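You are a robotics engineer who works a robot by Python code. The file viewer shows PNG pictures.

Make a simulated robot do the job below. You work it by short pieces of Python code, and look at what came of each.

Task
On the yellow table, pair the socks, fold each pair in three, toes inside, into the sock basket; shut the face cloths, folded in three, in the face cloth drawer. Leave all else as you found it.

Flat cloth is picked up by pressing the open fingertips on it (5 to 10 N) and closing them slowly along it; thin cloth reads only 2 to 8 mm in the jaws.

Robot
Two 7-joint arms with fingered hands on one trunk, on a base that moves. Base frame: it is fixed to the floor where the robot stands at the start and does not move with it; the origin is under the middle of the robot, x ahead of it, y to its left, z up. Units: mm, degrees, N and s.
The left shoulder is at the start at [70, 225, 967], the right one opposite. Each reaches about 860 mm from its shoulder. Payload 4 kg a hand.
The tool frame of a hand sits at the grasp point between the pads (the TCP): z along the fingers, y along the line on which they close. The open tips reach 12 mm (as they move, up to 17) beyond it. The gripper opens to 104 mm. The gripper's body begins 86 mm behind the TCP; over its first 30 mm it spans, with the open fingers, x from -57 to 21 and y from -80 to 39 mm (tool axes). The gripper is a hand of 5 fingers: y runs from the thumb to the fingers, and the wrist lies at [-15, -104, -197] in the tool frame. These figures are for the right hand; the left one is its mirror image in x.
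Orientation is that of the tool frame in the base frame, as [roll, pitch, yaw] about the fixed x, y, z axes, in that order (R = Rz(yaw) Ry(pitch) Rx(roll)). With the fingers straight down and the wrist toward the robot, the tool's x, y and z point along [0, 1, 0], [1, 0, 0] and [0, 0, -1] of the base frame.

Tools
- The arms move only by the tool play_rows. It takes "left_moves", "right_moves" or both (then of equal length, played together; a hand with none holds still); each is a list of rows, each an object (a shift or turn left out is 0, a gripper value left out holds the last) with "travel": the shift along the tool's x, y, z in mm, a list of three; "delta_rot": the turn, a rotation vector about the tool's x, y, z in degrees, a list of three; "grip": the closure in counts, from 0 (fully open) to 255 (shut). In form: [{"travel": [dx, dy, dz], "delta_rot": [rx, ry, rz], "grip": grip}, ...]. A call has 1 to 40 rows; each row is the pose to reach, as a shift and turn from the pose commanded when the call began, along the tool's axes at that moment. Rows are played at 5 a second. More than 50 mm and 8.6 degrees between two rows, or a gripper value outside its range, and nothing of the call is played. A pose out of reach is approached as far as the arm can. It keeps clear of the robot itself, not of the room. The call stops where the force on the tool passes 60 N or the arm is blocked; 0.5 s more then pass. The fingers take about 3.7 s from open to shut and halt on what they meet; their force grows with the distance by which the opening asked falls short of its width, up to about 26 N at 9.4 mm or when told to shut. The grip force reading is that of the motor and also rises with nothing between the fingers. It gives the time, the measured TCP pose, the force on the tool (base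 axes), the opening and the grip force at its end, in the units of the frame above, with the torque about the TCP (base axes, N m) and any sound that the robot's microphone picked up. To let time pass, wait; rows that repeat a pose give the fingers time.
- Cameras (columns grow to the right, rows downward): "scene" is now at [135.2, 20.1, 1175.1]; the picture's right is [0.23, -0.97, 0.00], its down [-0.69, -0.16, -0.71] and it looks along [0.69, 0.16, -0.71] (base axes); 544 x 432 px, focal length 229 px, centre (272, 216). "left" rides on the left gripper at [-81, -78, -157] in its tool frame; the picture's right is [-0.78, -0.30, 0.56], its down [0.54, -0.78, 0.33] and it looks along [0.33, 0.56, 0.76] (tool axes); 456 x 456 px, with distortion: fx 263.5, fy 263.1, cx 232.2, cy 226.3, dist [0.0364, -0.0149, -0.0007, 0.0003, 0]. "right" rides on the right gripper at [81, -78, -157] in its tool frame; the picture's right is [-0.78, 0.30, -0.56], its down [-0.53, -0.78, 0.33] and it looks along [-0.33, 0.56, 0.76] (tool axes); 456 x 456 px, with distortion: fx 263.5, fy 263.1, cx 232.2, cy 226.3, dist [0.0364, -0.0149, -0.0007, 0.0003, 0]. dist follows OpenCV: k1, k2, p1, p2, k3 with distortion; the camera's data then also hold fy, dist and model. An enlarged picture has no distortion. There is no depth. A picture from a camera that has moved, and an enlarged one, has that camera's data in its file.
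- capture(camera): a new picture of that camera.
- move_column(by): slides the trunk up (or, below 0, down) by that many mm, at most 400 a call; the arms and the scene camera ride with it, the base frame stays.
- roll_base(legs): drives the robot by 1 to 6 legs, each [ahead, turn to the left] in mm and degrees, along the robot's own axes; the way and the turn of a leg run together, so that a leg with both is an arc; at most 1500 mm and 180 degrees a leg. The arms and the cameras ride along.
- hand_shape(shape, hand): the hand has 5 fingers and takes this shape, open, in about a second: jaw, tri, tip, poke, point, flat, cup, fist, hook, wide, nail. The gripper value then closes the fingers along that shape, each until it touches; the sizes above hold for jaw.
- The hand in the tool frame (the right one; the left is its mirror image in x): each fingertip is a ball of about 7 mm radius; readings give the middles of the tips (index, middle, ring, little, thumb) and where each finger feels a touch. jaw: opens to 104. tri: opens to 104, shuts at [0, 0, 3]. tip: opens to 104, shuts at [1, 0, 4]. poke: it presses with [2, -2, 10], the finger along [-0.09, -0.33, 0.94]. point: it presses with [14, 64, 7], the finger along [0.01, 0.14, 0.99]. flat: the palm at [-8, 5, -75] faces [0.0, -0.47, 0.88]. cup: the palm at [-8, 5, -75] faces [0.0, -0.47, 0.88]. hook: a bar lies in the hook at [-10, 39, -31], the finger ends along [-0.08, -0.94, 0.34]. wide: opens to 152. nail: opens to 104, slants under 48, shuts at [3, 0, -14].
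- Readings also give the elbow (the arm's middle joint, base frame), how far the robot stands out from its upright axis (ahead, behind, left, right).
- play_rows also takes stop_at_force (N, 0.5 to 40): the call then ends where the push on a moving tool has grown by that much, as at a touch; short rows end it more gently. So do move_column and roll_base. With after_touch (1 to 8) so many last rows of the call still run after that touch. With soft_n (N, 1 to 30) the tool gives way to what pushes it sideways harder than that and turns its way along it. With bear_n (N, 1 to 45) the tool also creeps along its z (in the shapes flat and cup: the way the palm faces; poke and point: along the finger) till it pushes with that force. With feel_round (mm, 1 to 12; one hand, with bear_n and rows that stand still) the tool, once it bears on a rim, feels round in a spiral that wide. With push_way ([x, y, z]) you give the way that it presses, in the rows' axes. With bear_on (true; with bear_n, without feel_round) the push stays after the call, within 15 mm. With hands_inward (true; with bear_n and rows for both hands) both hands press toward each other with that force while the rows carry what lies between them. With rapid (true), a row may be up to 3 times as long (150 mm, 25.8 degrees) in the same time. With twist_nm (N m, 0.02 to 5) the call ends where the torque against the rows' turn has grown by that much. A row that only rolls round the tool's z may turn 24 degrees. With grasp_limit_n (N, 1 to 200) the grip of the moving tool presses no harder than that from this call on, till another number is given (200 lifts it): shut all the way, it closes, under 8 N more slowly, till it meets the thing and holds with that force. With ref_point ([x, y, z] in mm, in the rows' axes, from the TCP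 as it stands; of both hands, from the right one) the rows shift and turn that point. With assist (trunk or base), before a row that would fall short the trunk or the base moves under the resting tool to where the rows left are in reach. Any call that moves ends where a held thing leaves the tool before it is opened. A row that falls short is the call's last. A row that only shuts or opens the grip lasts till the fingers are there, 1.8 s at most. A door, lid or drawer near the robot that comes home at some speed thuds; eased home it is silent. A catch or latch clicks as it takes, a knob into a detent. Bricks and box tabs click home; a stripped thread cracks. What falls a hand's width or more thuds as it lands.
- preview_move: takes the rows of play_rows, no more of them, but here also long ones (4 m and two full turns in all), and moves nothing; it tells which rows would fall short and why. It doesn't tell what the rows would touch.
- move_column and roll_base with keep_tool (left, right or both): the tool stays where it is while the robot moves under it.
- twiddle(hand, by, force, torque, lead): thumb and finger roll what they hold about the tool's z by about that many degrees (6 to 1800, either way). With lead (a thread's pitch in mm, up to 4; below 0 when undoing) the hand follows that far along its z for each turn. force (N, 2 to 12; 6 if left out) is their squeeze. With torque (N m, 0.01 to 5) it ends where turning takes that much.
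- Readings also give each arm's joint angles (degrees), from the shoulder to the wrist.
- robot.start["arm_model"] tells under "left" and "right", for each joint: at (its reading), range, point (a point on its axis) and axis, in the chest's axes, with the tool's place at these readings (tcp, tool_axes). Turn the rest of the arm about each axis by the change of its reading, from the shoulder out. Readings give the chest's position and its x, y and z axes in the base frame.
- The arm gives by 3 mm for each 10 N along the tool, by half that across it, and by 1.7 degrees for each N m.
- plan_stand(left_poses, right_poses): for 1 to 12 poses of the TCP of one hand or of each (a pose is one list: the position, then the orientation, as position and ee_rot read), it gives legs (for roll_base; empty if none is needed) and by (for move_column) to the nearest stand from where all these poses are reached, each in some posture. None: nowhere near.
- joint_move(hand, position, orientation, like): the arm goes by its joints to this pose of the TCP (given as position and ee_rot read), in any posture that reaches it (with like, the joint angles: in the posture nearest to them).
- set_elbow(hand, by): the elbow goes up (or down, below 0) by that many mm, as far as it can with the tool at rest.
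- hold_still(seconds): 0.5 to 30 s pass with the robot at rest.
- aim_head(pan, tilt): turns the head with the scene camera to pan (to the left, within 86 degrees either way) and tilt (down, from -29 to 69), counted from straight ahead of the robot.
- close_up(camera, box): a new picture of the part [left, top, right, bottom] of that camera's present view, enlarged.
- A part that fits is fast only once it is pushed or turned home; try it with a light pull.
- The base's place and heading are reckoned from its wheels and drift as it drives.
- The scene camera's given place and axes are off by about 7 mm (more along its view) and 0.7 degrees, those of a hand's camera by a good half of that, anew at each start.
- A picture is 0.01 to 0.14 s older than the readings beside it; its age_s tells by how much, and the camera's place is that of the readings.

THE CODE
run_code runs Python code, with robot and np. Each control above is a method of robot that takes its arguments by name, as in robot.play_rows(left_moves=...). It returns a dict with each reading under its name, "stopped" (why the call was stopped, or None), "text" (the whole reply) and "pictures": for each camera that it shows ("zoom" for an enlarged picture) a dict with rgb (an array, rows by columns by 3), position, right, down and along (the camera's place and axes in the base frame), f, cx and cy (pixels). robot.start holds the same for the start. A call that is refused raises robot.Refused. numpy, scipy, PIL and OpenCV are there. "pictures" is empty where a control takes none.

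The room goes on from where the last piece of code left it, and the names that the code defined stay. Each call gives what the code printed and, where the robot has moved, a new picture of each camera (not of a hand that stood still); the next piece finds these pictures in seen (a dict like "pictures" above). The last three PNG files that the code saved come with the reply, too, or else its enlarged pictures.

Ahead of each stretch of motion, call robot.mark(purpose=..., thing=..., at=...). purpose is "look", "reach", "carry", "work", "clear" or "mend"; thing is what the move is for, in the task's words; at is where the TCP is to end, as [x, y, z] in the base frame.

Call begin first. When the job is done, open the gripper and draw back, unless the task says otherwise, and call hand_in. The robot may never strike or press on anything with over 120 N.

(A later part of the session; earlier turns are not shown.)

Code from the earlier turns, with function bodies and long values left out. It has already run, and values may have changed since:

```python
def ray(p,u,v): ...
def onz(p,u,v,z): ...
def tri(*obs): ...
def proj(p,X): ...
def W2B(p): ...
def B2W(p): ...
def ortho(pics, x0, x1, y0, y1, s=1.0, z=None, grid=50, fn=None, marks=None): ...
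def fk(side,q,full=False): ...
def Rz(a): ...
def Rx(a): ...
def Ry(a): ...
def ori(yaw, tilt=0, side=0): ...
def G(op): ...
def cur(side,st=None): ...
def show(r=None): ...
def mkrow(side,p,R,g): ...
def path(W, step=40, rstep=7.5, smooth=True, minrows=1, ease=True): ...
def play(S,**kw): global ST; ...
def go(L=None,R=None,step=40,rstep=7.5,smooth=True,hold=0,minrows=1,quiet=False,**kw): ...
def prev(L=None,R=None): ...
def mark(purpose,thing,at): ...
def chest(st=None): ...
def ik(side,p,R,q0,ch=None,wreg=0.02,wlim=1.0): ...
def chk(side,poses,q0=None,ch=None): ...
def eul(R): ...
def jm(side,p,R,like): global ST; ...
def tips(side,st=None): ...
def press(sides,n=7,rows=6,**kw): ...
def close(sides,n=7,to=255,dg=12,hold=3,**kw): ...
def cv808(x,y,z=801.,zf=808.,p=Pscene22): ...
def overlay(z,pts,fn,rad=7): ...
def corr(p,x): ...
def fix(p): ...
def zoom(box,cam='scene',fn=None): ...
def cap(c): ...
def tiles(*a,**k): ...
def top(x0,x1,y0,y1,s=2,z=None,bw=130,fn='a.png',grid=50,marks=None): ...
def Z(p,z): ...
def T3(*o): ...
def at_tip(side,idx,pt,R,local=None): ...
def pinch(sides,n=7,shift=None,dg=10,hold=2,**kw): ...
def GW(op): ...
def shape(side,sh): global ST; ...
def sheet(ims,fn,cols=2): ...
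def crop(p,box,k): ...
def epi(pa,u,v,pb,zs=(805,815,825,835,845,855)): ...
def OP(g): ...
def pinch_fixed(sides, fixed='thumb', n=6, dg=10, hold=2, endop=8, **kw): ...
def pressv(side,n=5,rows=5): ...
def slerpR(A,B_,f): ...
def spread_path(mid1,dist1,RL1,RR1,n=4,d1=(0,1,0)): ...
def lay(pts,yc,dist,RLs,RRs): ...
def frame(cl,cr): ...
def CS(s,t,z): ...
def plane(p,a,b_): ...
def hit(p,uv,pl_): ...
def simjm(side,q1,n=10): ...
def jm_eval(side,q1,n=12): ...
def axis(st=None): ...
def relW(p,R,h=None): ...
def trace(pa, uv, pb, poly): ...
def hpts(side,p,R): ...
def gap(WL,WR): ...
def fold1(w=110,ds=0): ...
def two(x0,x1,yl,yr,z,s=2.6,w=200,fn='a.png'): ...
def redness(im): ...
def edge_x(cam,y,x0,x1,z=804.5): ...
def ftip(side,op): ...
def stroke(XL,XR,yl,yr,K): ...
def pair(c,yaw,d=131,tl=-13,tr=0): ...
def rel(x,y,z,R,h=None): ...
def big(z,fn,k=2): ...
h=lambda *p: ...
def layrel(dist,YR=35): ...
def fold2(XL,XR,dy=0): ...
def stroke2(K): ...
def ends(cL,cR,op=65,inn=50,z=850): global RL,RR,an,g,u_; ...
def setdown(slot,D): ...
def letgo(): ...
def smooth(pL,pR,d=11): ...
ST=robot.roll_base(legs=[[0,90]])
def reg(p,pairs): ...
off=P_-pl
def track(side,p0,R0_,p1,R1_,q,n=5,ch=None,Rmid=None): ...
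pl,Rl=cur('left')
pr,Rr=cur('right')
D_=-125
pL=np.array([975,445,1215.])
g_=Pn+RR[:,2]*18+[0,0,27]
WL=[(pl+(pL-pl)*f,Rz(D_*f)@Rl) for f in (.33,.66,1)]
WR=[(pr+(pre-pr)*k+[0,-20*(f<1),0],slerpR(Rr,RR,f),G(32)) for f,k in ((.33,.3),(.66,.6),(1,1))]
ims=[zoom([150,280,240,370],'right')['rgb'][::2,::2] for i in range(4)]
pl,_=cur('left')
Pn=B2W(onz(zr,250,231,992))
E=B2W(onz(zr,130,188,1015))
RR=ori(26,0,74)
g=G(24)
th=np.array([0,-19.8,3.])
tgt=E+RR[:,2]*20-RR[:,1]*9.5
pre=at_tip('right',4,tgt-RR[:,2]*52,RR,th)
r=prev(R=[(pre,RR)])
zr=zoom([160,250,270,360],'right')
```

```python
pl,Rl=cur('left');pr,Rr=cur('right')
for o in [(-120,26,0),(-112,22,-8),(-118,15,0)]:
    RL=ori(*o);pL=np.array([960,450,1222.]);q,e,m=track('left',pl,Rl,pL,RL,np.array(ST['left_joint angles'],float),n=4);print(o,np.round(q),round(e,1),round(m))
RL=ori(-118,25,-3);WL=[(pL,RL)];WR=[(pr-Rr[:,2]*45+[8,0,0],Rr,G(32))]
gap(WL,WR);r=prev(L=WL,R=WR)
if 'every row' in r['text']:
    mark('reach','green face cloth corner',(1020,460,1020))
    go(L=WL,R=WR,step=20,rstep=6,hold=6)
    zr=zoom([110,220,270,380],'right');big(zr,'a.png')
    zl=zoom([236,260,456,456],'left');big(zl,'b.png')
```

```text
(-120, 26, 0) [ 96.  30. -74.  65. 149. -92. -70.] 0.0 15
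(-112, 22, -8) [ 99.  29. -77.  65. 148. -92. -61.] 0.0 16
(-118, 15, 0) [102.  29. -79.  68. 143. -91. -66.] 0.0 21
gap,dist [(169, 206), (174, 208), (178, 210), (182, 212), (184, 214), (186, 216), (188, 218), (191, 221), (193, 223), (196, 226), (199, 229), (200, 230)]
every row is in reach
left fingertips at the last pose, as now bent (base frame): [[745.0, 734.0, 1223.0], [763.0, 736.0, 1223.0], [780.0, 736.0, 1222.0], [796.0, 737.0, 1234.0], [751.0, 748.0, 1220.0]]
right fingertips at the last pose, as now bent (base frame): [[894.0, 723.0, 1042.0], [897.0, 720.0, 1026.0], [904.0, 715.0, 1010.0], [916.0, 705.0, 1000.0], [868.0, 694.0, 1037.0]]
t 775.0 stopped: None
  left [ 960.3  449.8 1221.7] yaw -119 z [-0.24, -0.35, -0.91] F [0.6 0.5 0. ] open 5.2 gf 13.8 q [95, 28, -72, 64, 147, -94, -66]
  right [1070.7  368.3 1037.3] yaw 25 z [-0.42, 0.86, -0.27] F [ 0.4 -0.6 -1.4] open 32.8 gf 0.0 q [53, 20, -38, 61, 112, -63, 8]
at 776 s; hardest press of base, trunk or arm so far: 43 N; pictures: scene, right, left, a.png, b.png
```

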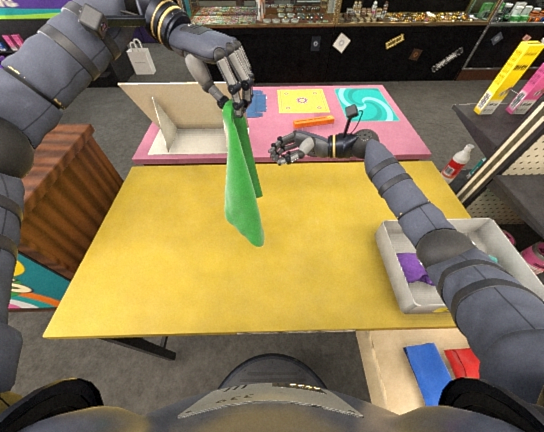

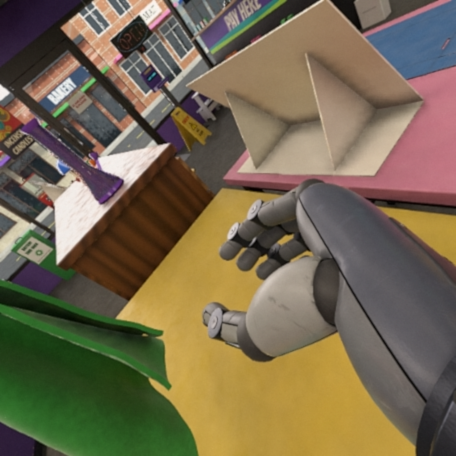

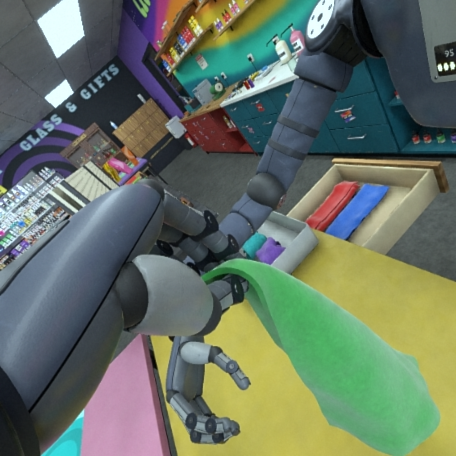

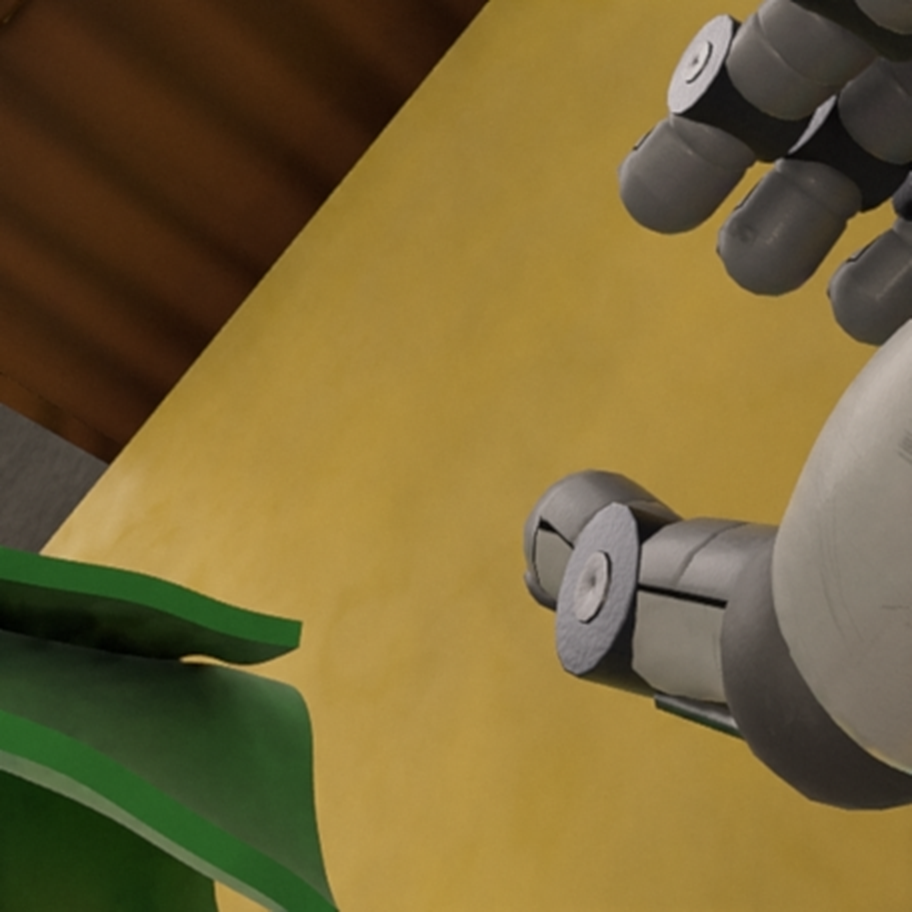

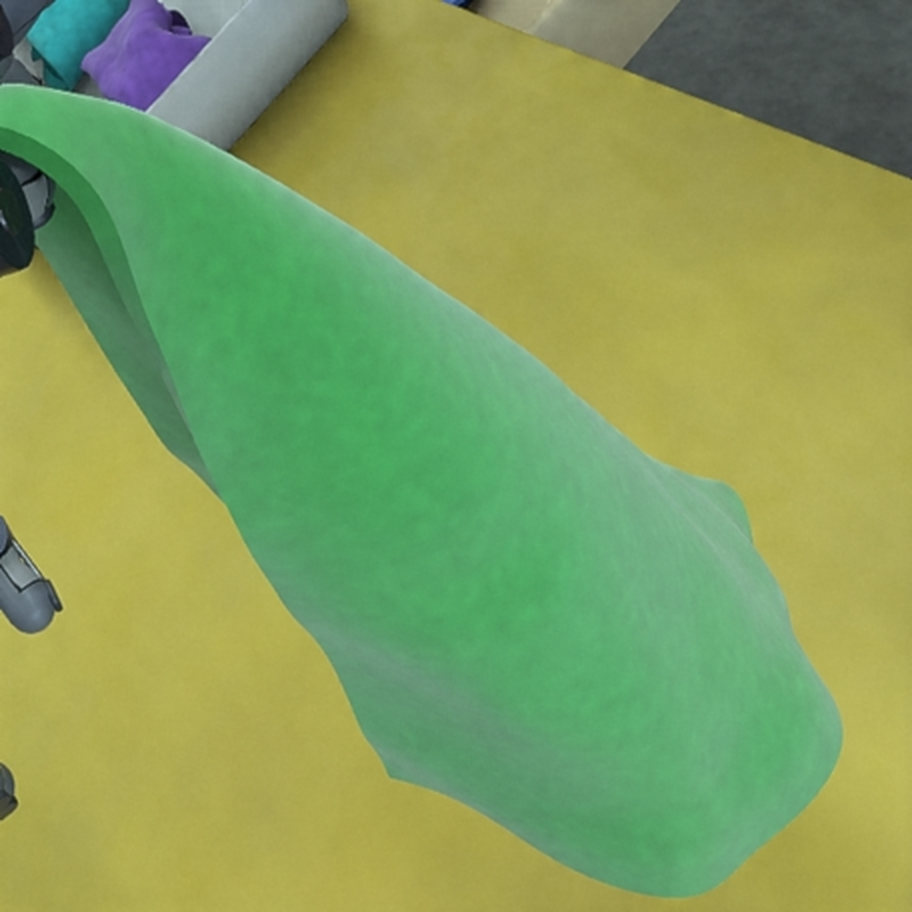

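```python
ims=[zoom([90,290,200,400],'right')['rgb'][::2,::2] for i in range(3)];sheet(ims,'c.png',cols=3)
zr=zoom([70,280,200,410],'right');big(zr,'a.png')
zl=zoom([270,330,390,450],'left');big(zl,'b.png')
```

```text
at 777 s; hardest press of base, trunk or arm so far: 43 N; pictures: c.png, a.png, b.png
```

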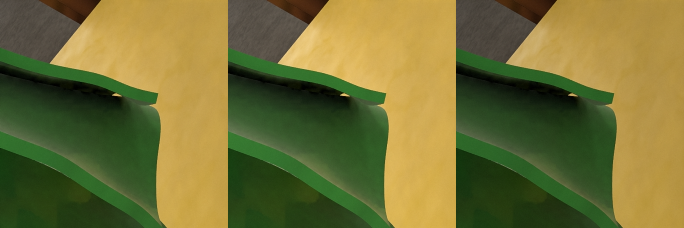

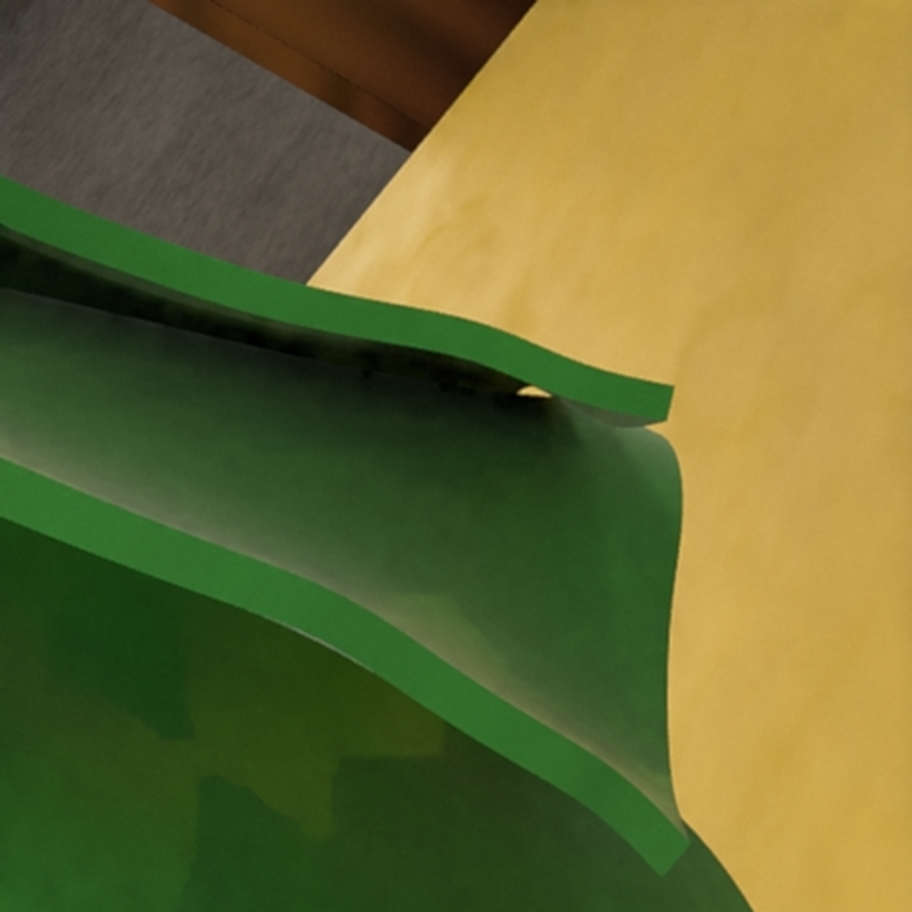

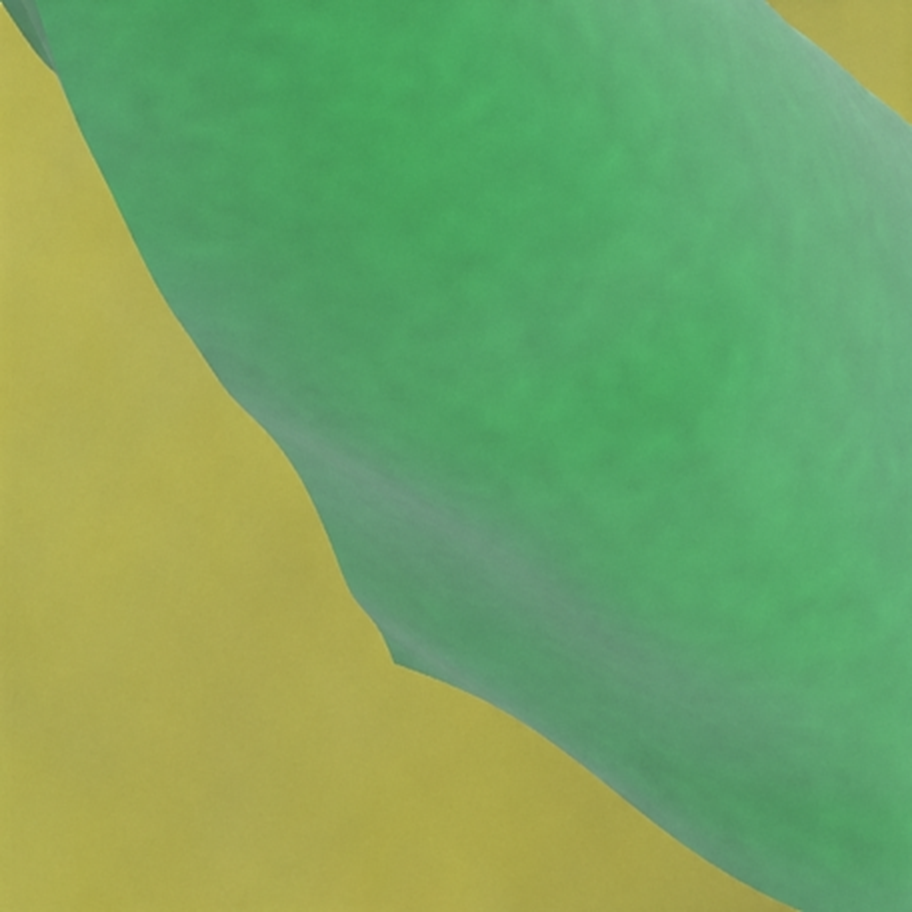

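```python
P_=T3((zr,336,193),(zl,197,331))
pE=h((395,662),(380,630),(352,592),(325,530),(285,455),(230,392),(170,310),(120,205),(60,78))
Es=[]
for uv in h((600,372),(520,337),(440,315),(310,287),(160,245),(20,187)):
    t=trace(zr,uv,zl,pE);print('edge',t[:2]);Es.append(t[1])
zs=zoom([238,160,278,205],'scene');big(zs,'a.png')
print('cam',B2W(zr['position']))
for z in (1000,985,970): print(z,'P2',B2W(onz(zr,338,430,z)),proj(zs,onz(zr,338,430,z))[0][0]*2)
for z in (985,970,955): print(z,'flute bottom',B2W(onz(zr,335,222,z)),B2W(onz(zr,335,320,z)))
for z in (1000,990,980): print('P bottom edge',B2W(onz(zl,260,360,z)),B2W(onz(zl,330,412,z-10)))
```

```text
[1000.4  440.7  999.8] [5.2, 5.2]
edge (0.0, array([ 996.7,  426. , 1019.3]))
edge (0.0, array([ 995. ,  429.5, 1029.5]))
edge (0.0, array([ 993.5,  427.9, 1041. ]))
edge (0.0, array([ 991. ,  424.6, 1058.1]))
edge (0.0, array([ 987.6,  425.7, 1074.4]))
edge (0.2, array([ 985. ,  431.1, 1088.2]))
cam [1057.1  218.1 1158.4]
1000 P2 [ 968.1  385.9 1000. ] [790.8 633.2]
985 P2 [959.7 401.8 985. ] [675.5 758.6]
970 P2 [951.3 417.7 970. ] [562.7 881.3]
985 flute bottom [984.9 451.8 985. ] [971.5 426.3 985. ]
970 flute bottom [978.7 472.  970. ] [964.1 444.4 970. ]
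955 flute bottom [972.4 492.3 955. ] [956.7 462.4 955. ]
P bottom edge [ 997.1  459.2 1000. ] [993.1 475.1 990. ]
P bottom edge [998.2 454.8 990. ] [994.  471.3 980. ]
P bottom edge [999.3 450.4 980. ] [995.  467.5 970. ]
at 777 s; hardest press of base, trunk or arm so far: 43 N; pictures: a.png
```

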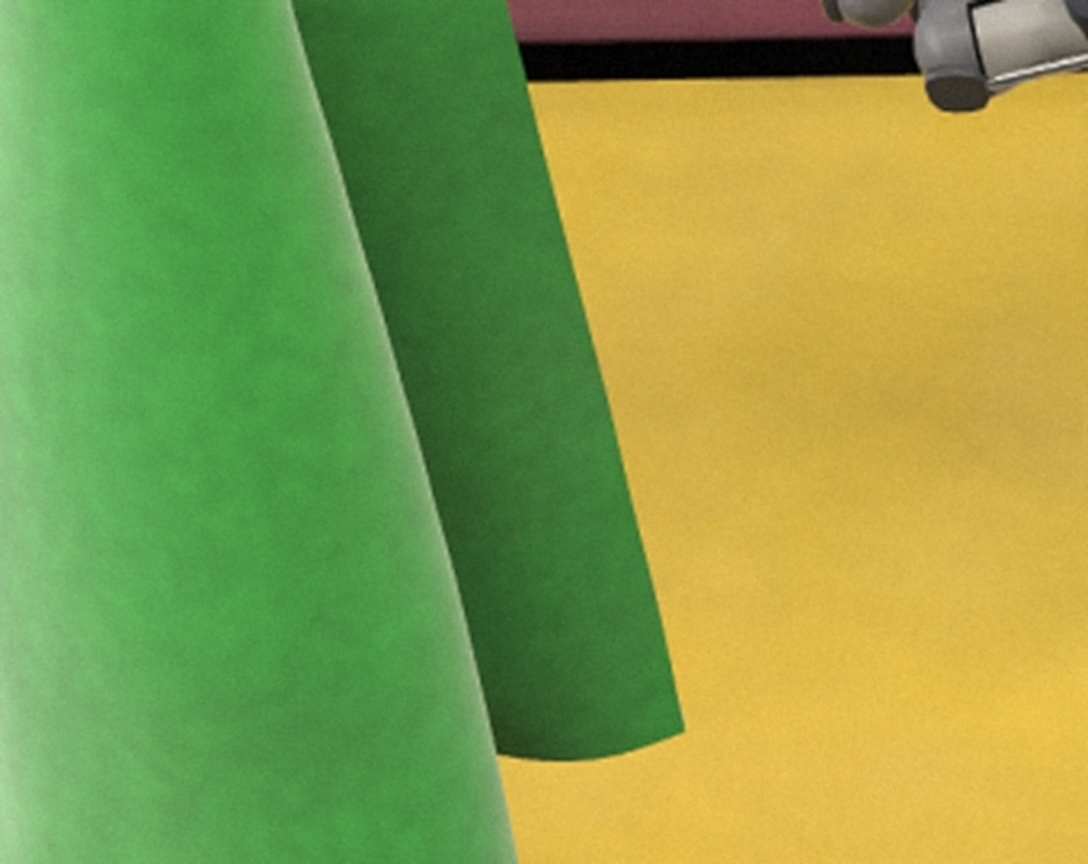

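```python
RR=ori(20,0,73);g=G(24);g_=np.array([998,453,1024.])
WR=[(np.array([1018,380,1034.]),RR,g),(np.array([1001.5,415,1028.]),RR,g)];r=prev(R=WR+[(g_,RR)])
mark('reach','green face cloth corner',g_)
go(R=WR,step=18,hold=1)
zr=zoom([160,240,280,360],'right');zl=zoom([250,330,370,450],'left');sheet([zr['rgb'],zl['rgb']],'a.png');print(tips('right')[[0,1,4]])
```

```text
every row is in reach
right fingertips at the last pose, as now bent (base frame): [[801.0, 779.0, 1028.0], [805.0, 776.0, 1012.0], [810.0, 769.0, 997.0], [822.0, 759.0, 987.0], [767.0, 748.0, 1023.0]]
t 778.5 stopped: None
  left [ 960.2  450.1 1221.8] yaw -119 z [-0.24, -0.35, -0.91] F [-0.6  1.2 -1.9] open 5.2 gf 13.7 q [95, 28, -72, 64, 147, -94, -66]
  right [1000.8  415.5 1027.8] yaw 20 z [-0.33, 0.9, -0.29] F [ 0.7 -1.7  0.1] open 21.8 gf 0.1 q [43, 28, -44, 89, 101, -44, 27]
[[1016.7  427.2 1032.6]
 [1018.7  422.2 1015.8]
 [ 981.9  411.5 1026.4]]
at 779 s; hardest press of base, trunk or arm so far: 43 N; pictures: scene, right, a.png
```

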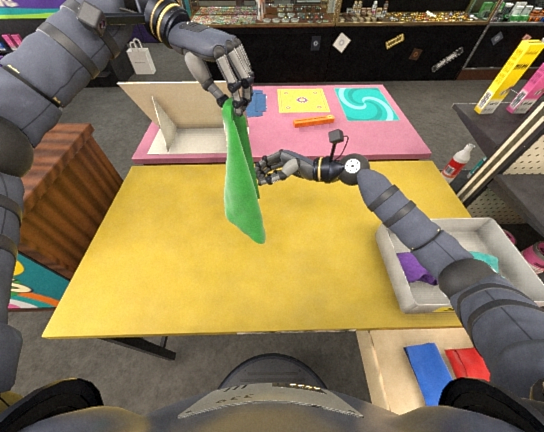

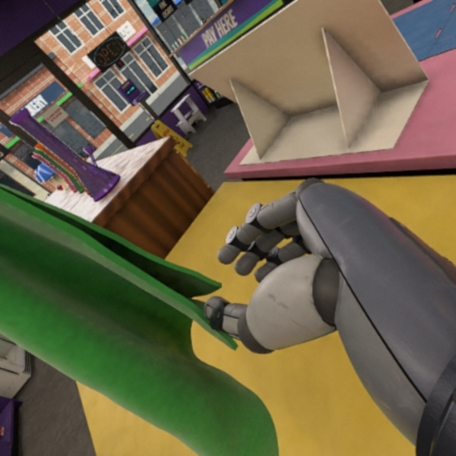

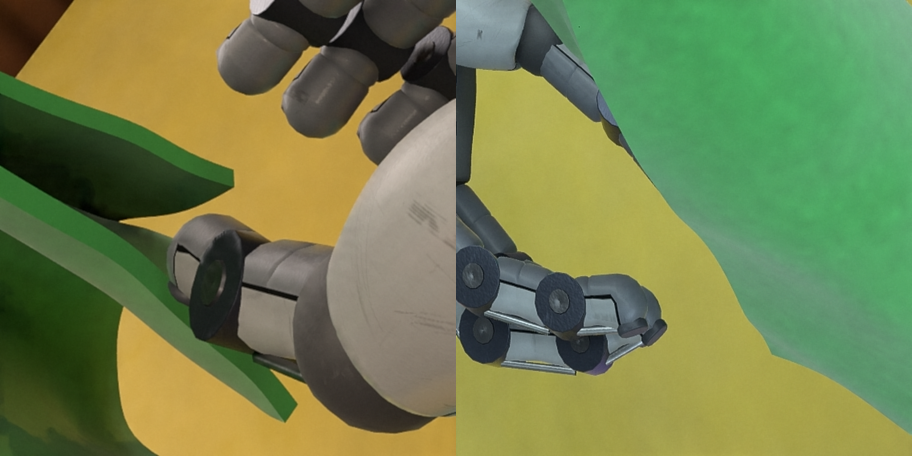

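```python
P_=T3((zr,234,172),(zl,772-456,354))
for i in (0,1,4): print(i,proj(zl,W2B(tips('right')[i]))[0][0]+[456,0],proj(zr,W2B(tips('right')[i]))[0][0])
pr,Rr=cur('right');print('P in tool',Rr.T@(P_-pr))
pE=[(772-456,354),(765-456,338),(750-456,318),(735-456,283),(715-456,248),(685-456,220),(655-456,182),(630-456,135)]
for uv in [(190,152),(140,128),(80,103)]:
    t=trace(zr,uv,zl,pE);print('edge',t[:2],Rr.T@(t[1]-pr))
```

```text
[998.7 453.6 997.3] [1.8, 1.8]
0 [616.6 281.1] [258.8  39.9]
1 [629.1 291.9] [326.   81.9]
4 [668.8 155.1] [226.1 230.8]
P in tool [-18.4  11.1  43.9]
edge (0.0, array([ 993. ,  444.5, 1018.1])) [-0.5  2.7 31.4]
edge (0.0, array([ 990.7,  446.4, 1031. ])) [12.7  1.2 30.2]
edge (0.0, array([ 985.3,  425.1, 1059.1])) [ 34.1 -11.3   4.5]
at 779 s; hardest press of base, trunk or arm so far: 43 N; pictures: none, as the robot has not moved
```

```python
g_=np.array([998.5,462,1019.])
go(R=[(g_,RR,g)],step=14)
z1=zoom([140,220,290,370],'right');z1l=zoom([250,330,370,450],'left')
close(['right'],n=0,grasp_limit_n=14,dg=14,hold=1)
z2=zoom([140,220,290,370],'right');z2l=zoom([250,330,370,450],'left')
sheet([z1['rgb'],z1l['rgb'],z2['rgb'],z2l['rgb']],'a.png');print(np.linalg.norm(cur('left')[0]-cur('right')[0]))
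```

```text
t 780.7 stopped: None
  left [ 960.2  450.1 1221.8] yaw -119 z [-0.24, -0.35, -0.91] F [-0.7  1.2 -1.8] open 5.2 gf 13.9 q [95, 28, -72, 64, 147, -94, -66]
  right [ 999.2  461.8 1018.5] yaw 20 z [-0.33, 0.9, -0.29] F [-1.6  0.  -0.2] open 21.9 gf 0.0 q [44, 23, -48, 88, 96, -40, 30]
t 784.1 stopped: None
  left [ 960.3  449.9 1221.8] yaw -119 z [-0.24, -0.35, -0.91] F [-0.6  1.2 -1.8] open 5.2 gf 14.1 q [95, 28, -72, 64, 147, -94, -66]
  right [ 999.3  461.3 1018.6] yaw 20 z [-0.33, 0.9, -0.29] F [-1.5  0.1 -0.3] open 0.0 gf 12.8 q [44, 23, -48, 88, 96, -40, 30]
207.21749443519474
at 784 s; hardest press of base, trunk or arm so far: 43 N; pictures: scene, right, a.png
```

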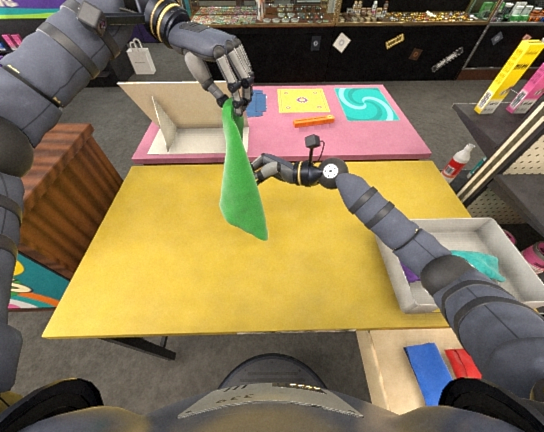

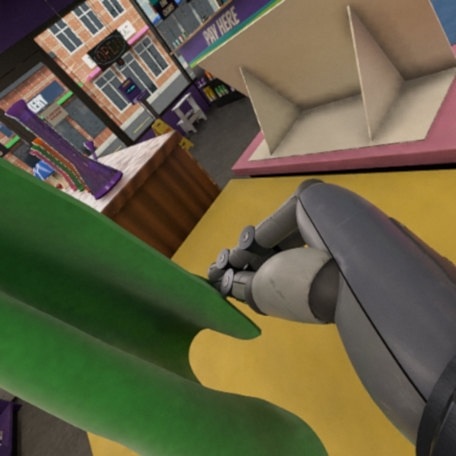

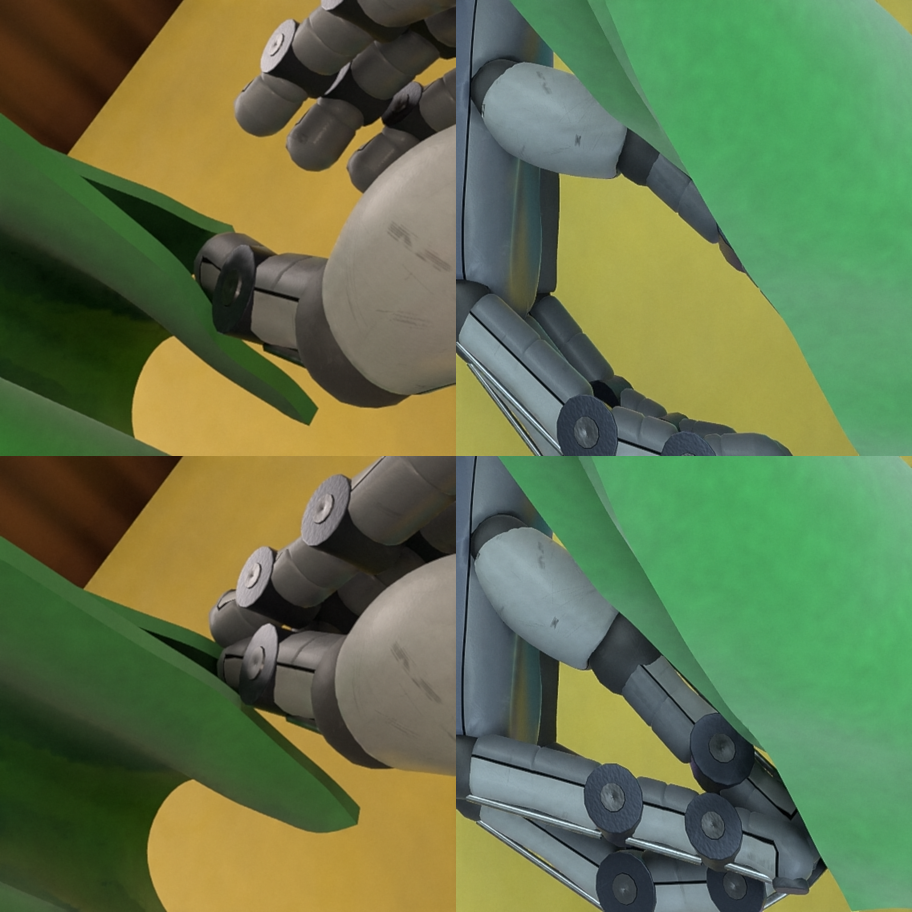

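```python
zr=zoom([170,250,250,330],'right');zl=zoom([300,356,400,456],'left');big(zr,'a.png');big(zl,'b.png')
zs=zoom([215,150,285,245],'scene');big(zs,'c.png')
```

```text
at 788 s; hardest press of base, trunk or arm so far: 43 N; pictures: a.png, b.png, c.png
```

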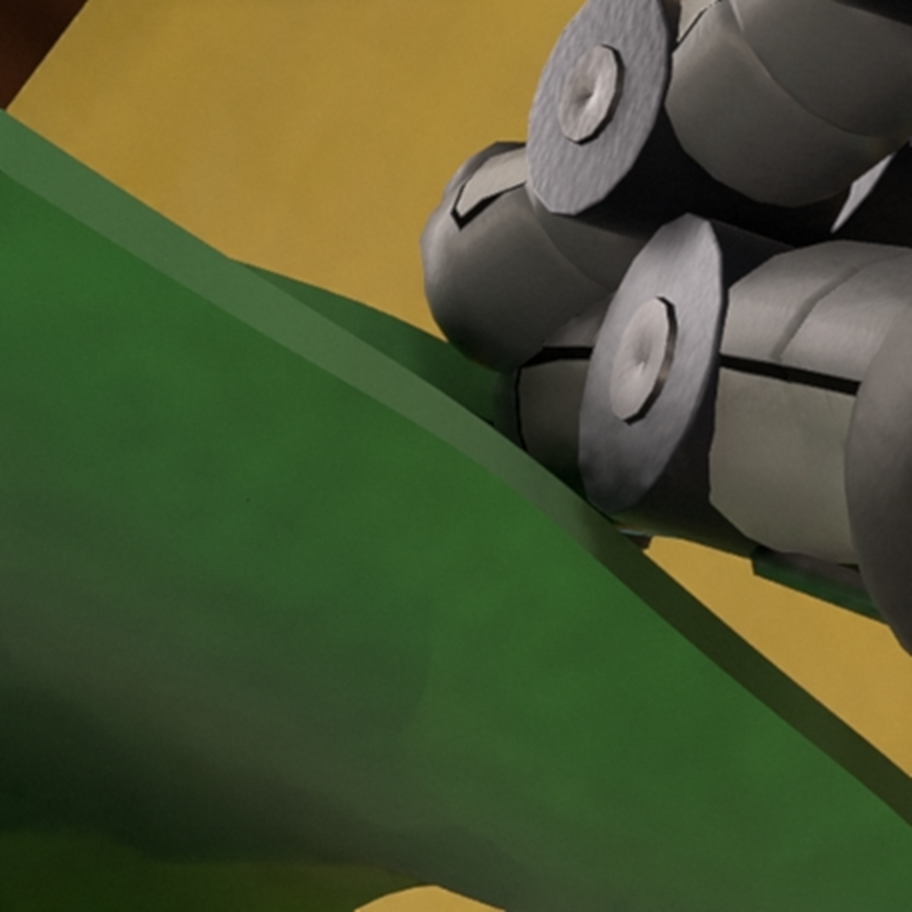

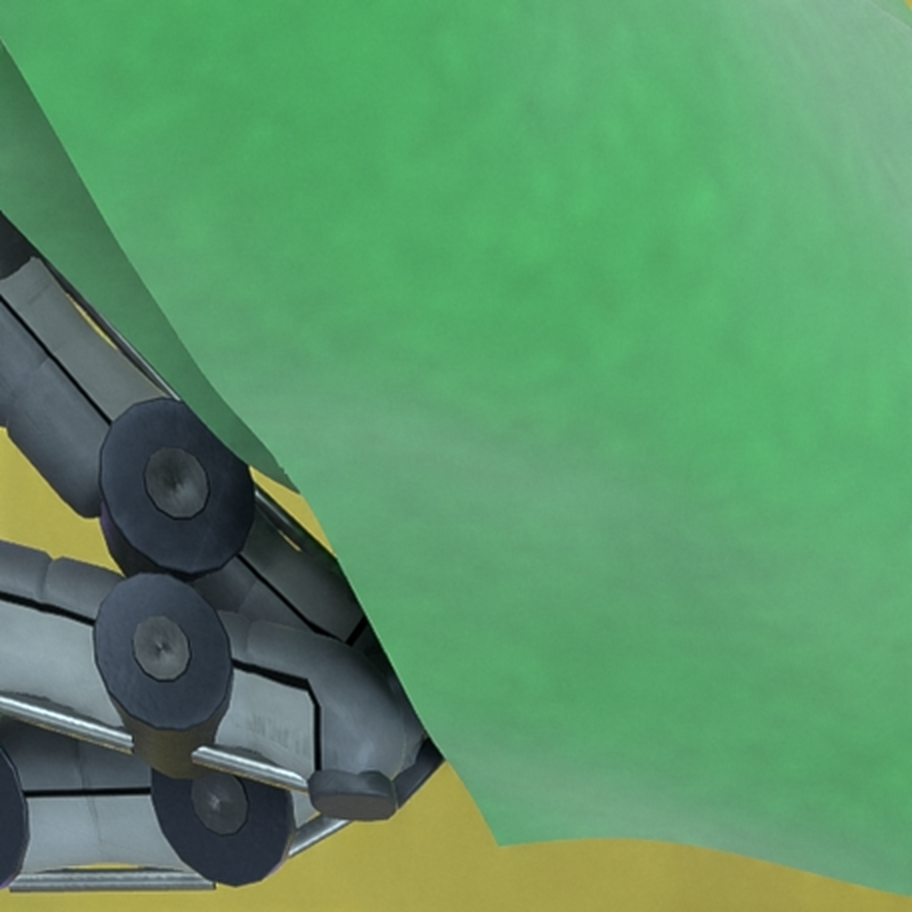

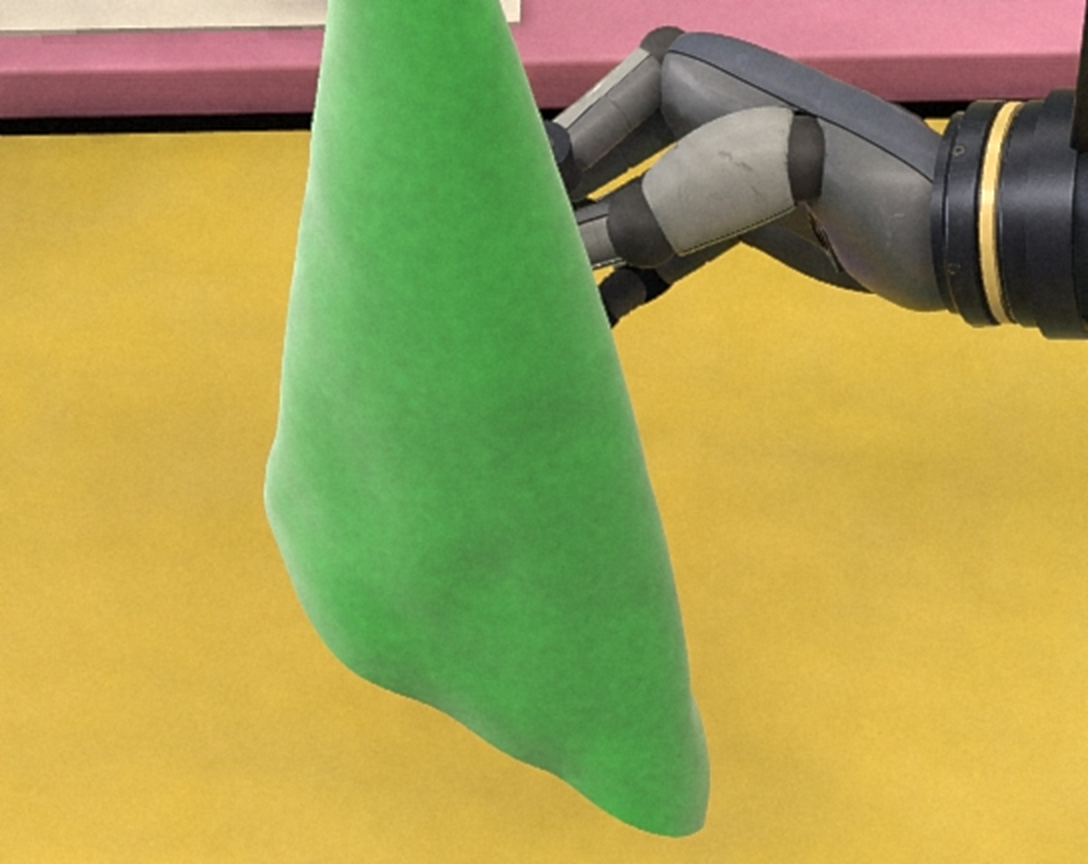

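```python
import time
ps=cap('scene');pl=cap('left');pr=cap('right')
big(pr,'a.png',2);big(pl,'b.png',2)
uv,_=proj(ps,[W2B([985,450,1080])]);print(uv)
u0,v0=uv[0]
z=zoom([int(u0-70),int(max(0,v0-60)),int(u0+70),int(max(0,v0-60))+120],'scene');big(z,'c.png',1)
show()
print(tips('right'))
```

```text
[[242.8 163.6]]
t 784.1 stopped: None
  left [ 960.3  449.9 1221.8] yaw -119 z [-0.24, -0.35, -0.91] F [-0.6  1.2 -1.8] open 5.2 gf 14.1 q [95, 28, -72, 64, 147, -94, -66]
  right [ 999.3  461.3 1018.6] yaw 20 z [-0.33, 0.9, -0.29] F [-1.5  0.1 -0.3] open 0.0 gf 12.8 q [44, 23, -48, 88, 96, -40, 30]
[[1000.8  468.5 1024.4]
 [ 999.5  461.4 1007. ]
 [1001.4  453.8  991.5]
 [1008.9  440.1  982.2]
 [ 993.5  463.2 1017.5]]
at 788 s; hardest press of base, trunk or arm so far: 43 N; pictures: a.png, b.png, c.png
```

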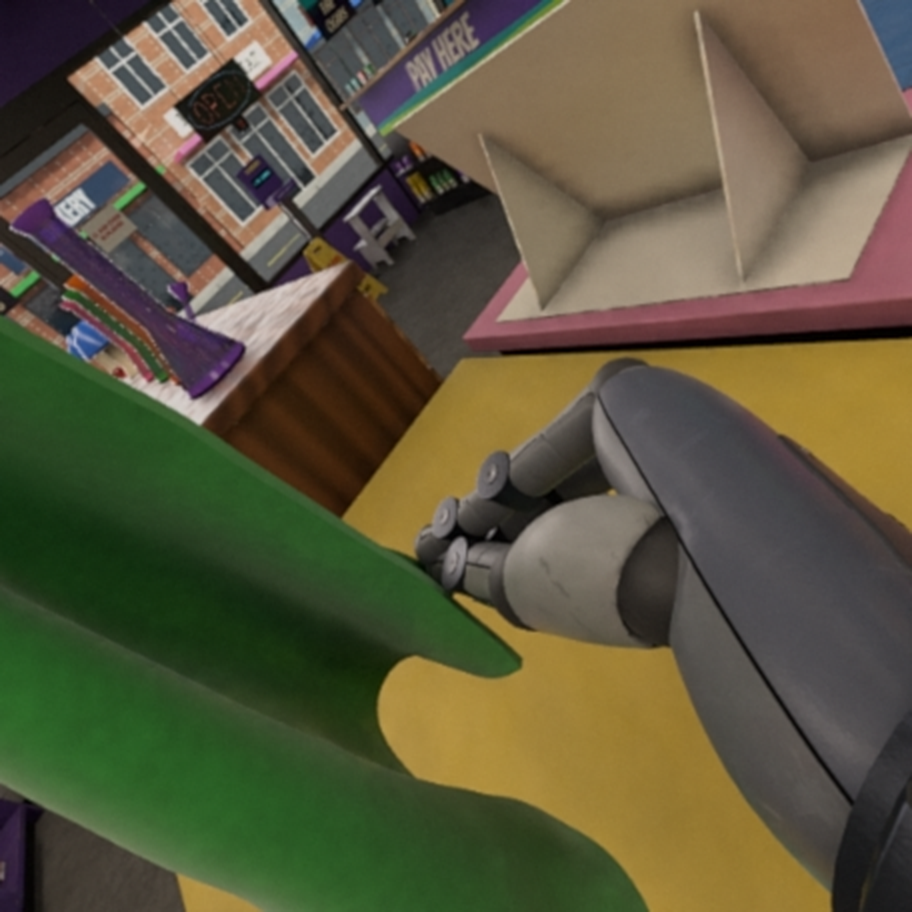

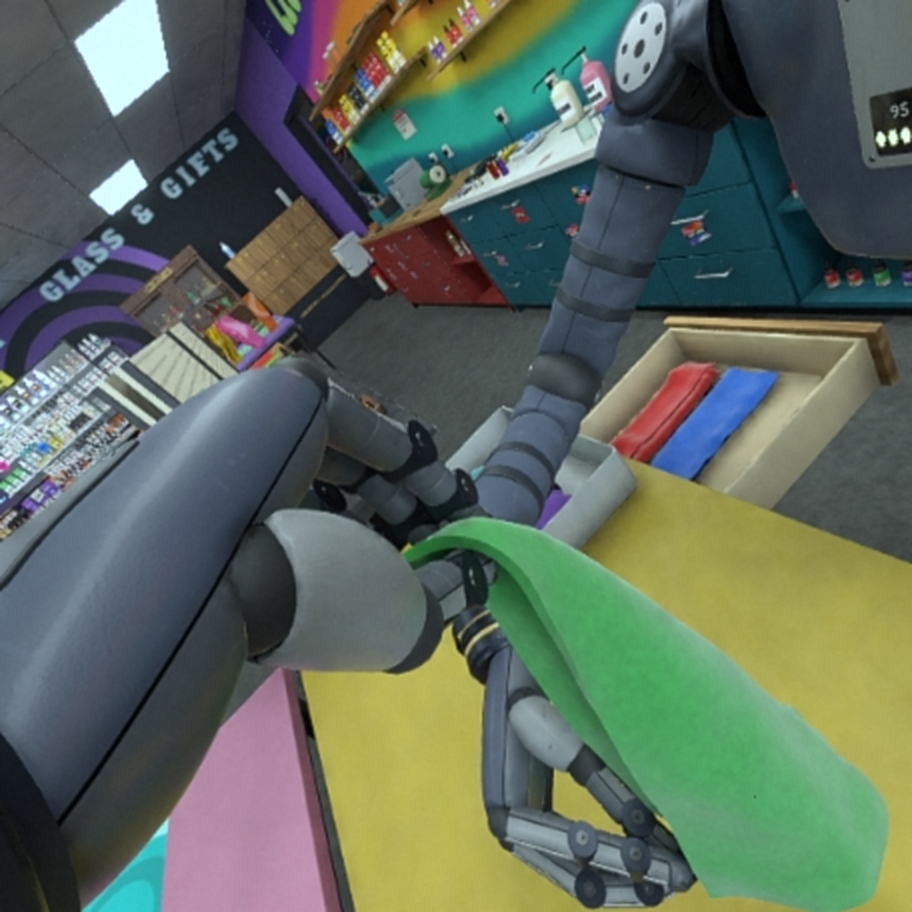

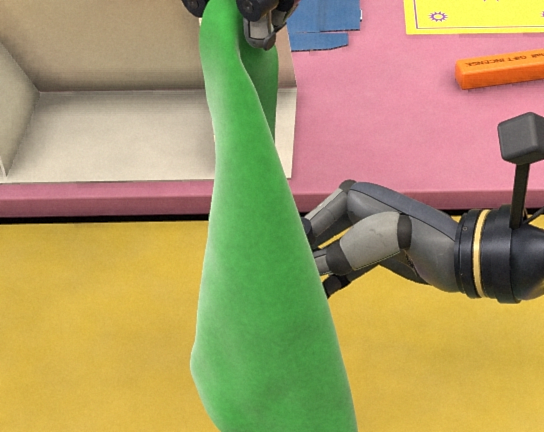

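```python
zr=zoom([150,220,300,370],'right');big(zr,'a.png',2)
zl=zoom([260,330,386,456],'left');big(zl,'b.png',2)
T=tips('right')
print(proj(zr,[W2B(t) for t in T])[0]*2)
print(proj(zl,[W2B(t) for t in T])[0]*2)
print(B2W(zr['position']),B2W(zl['position']))
```

```text
[[427.6 285.2]
 [541.  382.5]
 [658.  449. ]
 [806.4 466.9]
 [454.2 377.1]]
[[529.5 713.8]
 [548.5 698.3]
 [544.4 693.7]
 [472.5 672.9]
 [554.7 652.3]]
[ 969.6  315.6 1142.2] [ 961.3  606.4 1335.3]
at 788 s; hardest press of base, trunk or arm so far: 43 N; pictures: a.png, b.png
```

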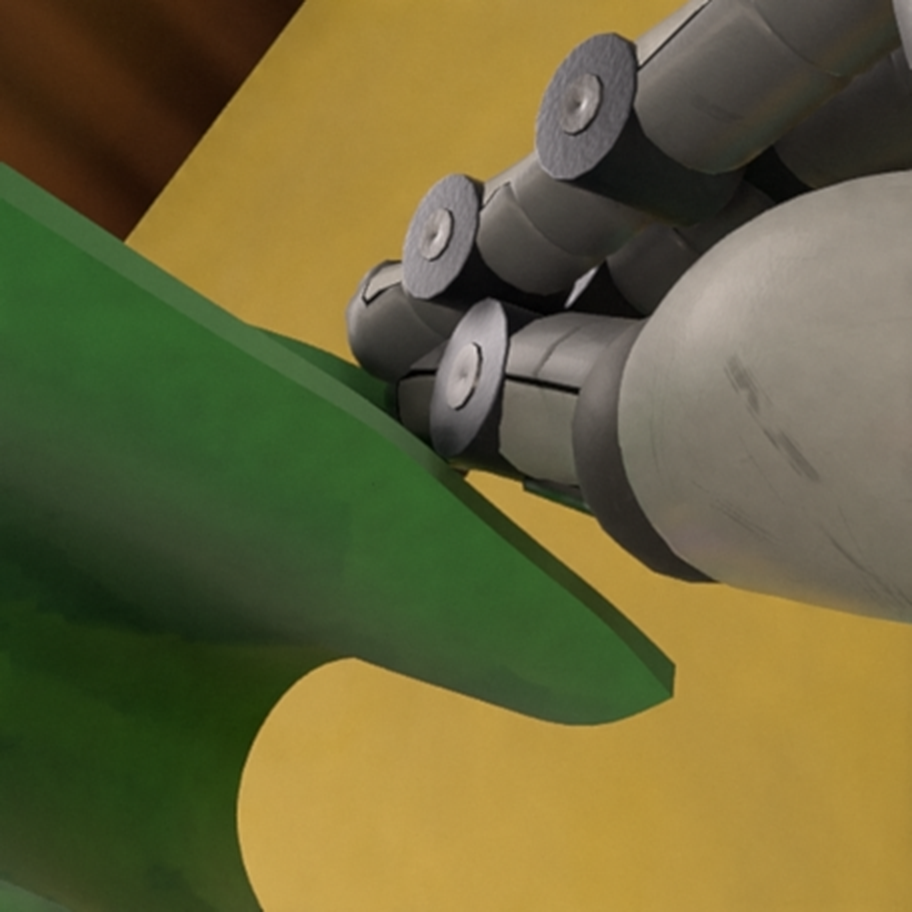

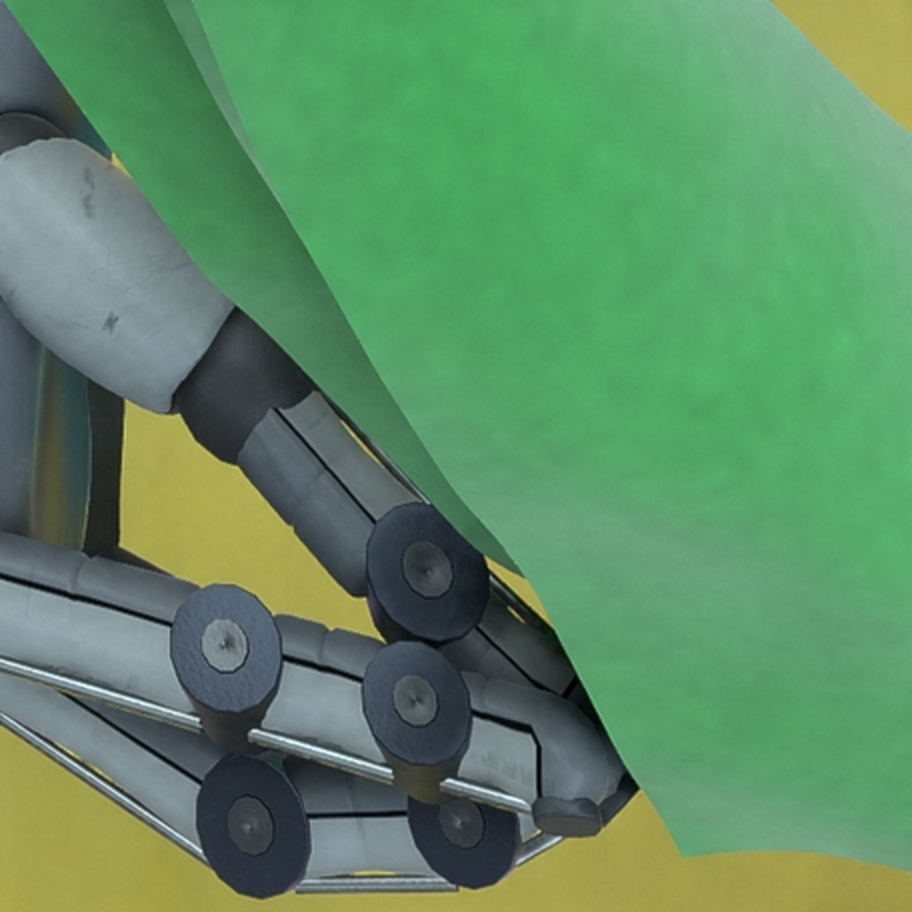

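```python
polyP=np.array([(190,0),(250,150),(290,220),(420,440),(465,500),(510,555),(560,640),(610,745),(635,790),(685,855)])/2
for uv in [(245,322),(300,340),(340,356),(395,385)]:
    print('P edge',trace(zr,np.array(uv)/2,zl,polyP))
polyQ=np.array([(5,0),(110,150),(200,270),(310,385),(430,500),(520,578)])/2
for uv in [(0,165),(130,245),(245,322),(350,395),(460,475),(560,560),(675,668)]:
    print('Q edge',trace(zr,np.array(uv)/2,zl,polyQ))
# P corner: ray in left cam
for z in (1005,998,990):
    X=onz(zl,685/2,855/2,z);print(z,B2W(X),proj(zr,[X])[0]*2)
print(tips('right'))
```

```text
P edge (0.2, array([ 981.7,  442.2, 1059.9]), array([185.3, 178.3]))
P edge (0.0, array([ 983.7,  444.6, 1052. ]), array([198.8, 201. ]))
P edge (0.0, array([ 985.1,  445.8, 1046.1]), array([207.8, 216.2]))
P edge (0.0, array([ 985.9,  443.6, 1040.1]), array([210., 220.]))
Q edge (2.6, array([ 984. ,  480.3, 1072.1]), array([260., 289.]))
Q edge (3.0, array([ 985.2,  473. , 1057.8]), array([258.4, 287.7]))
Q edge (3.8, array([ 986. ,  466.9, 1044. ]), array([260., 289.]))
Q edge (4.8, array([ 986.6,  460.7, 1031.1]), array([260., 289.]))
Q edge (6.4, array([ 987.2,  453.3, 1017.8]), array([256.9, 286.3]))
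Q edge (8.8, array([ 987.2,  447.4, 1003.4]), array([260., 289.]))
Q edge (11.2, array([ 979.6,  367.1, 1077.9]), array([2.5, 0. ]))
1005 [ 999.4  484.1 1005. ] [[441.7 343. ]]
998 [1000.2  481.5  998. ] [[487.1 369.3]]
990 [1001.1  478.6  990. ] [[537.9 398.7]]
[[1000.8  468.5 1024.4]
 [ 999.5  461.4 1007. ]
 [1001.4  453.8  991.5]
 [1008.9  440.1  982.2]
 [ 993.5  463.2 1017.5]]
at 788 s; hardest press of base, trunk or arm so far: 43 N; pictures: none, as the robot has not moved
```

```python
def thumb(op): return np.array([0,-(op/2+7.6),2.5])
R1=ori(32,0,73);R2=ori(45,0,73)
W=[(at_tip('right',4,(991,461,1017),R1,thumb(20)),R1,G(20)),(at_tip('right',4,(988,460,1017),R2,thumb(40)),R2,G(40))]
r=prev(R=W)
mark('mend','green face cloth',W[-1][0])
r=go(R=W,step=6,rstep=4,hold=3)
print(tips('right'))
zr=zoom([150,220,300,370],'right');big(zr,'a.png',2)
zl=zoom([260,330,386,456],'left');big(zl,'b.png',2)
```

```text
every row is in reach
right fingertips at the last pose, as now bent (base frame): [[785.0, 794.0, 1025.0], [790.0, 789.0, 1006.0], [796.0, 785.0, 991.0], [812.0, 780.0, 981.0], [786.0, 788.0, 1016.0]]
t 789.8 stopped: None
  left [ 960.3  449.9 1221.8] yaw -119 z [-0.24, -0.35, -0.91] F [-0.7  1.2 -1.9] open 5.2 gf 14.1 q [95, 28, -72, 64, 147, -94, -66]
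  right [1008.9  477.3 1017.9] yaw 46 z [-0.67, 0.68, -0.29] F [ 0.2 -0.3  0. ] open 38.9 gf 0.1 q [56, 7, -44, 52, 113, -72, 0]
[[1023.9  501.3 1022.4]
 [1028.   496.1 1006.9]
 [1033.4  491.5  992.2]
 [1047.   480.5  980.9]
 [ 987.9  460.9 1017.2]]
at 791 s; hardest press of base, trunk or arm so far: 43 N; pictures: scene, right, a.png, b.png
```

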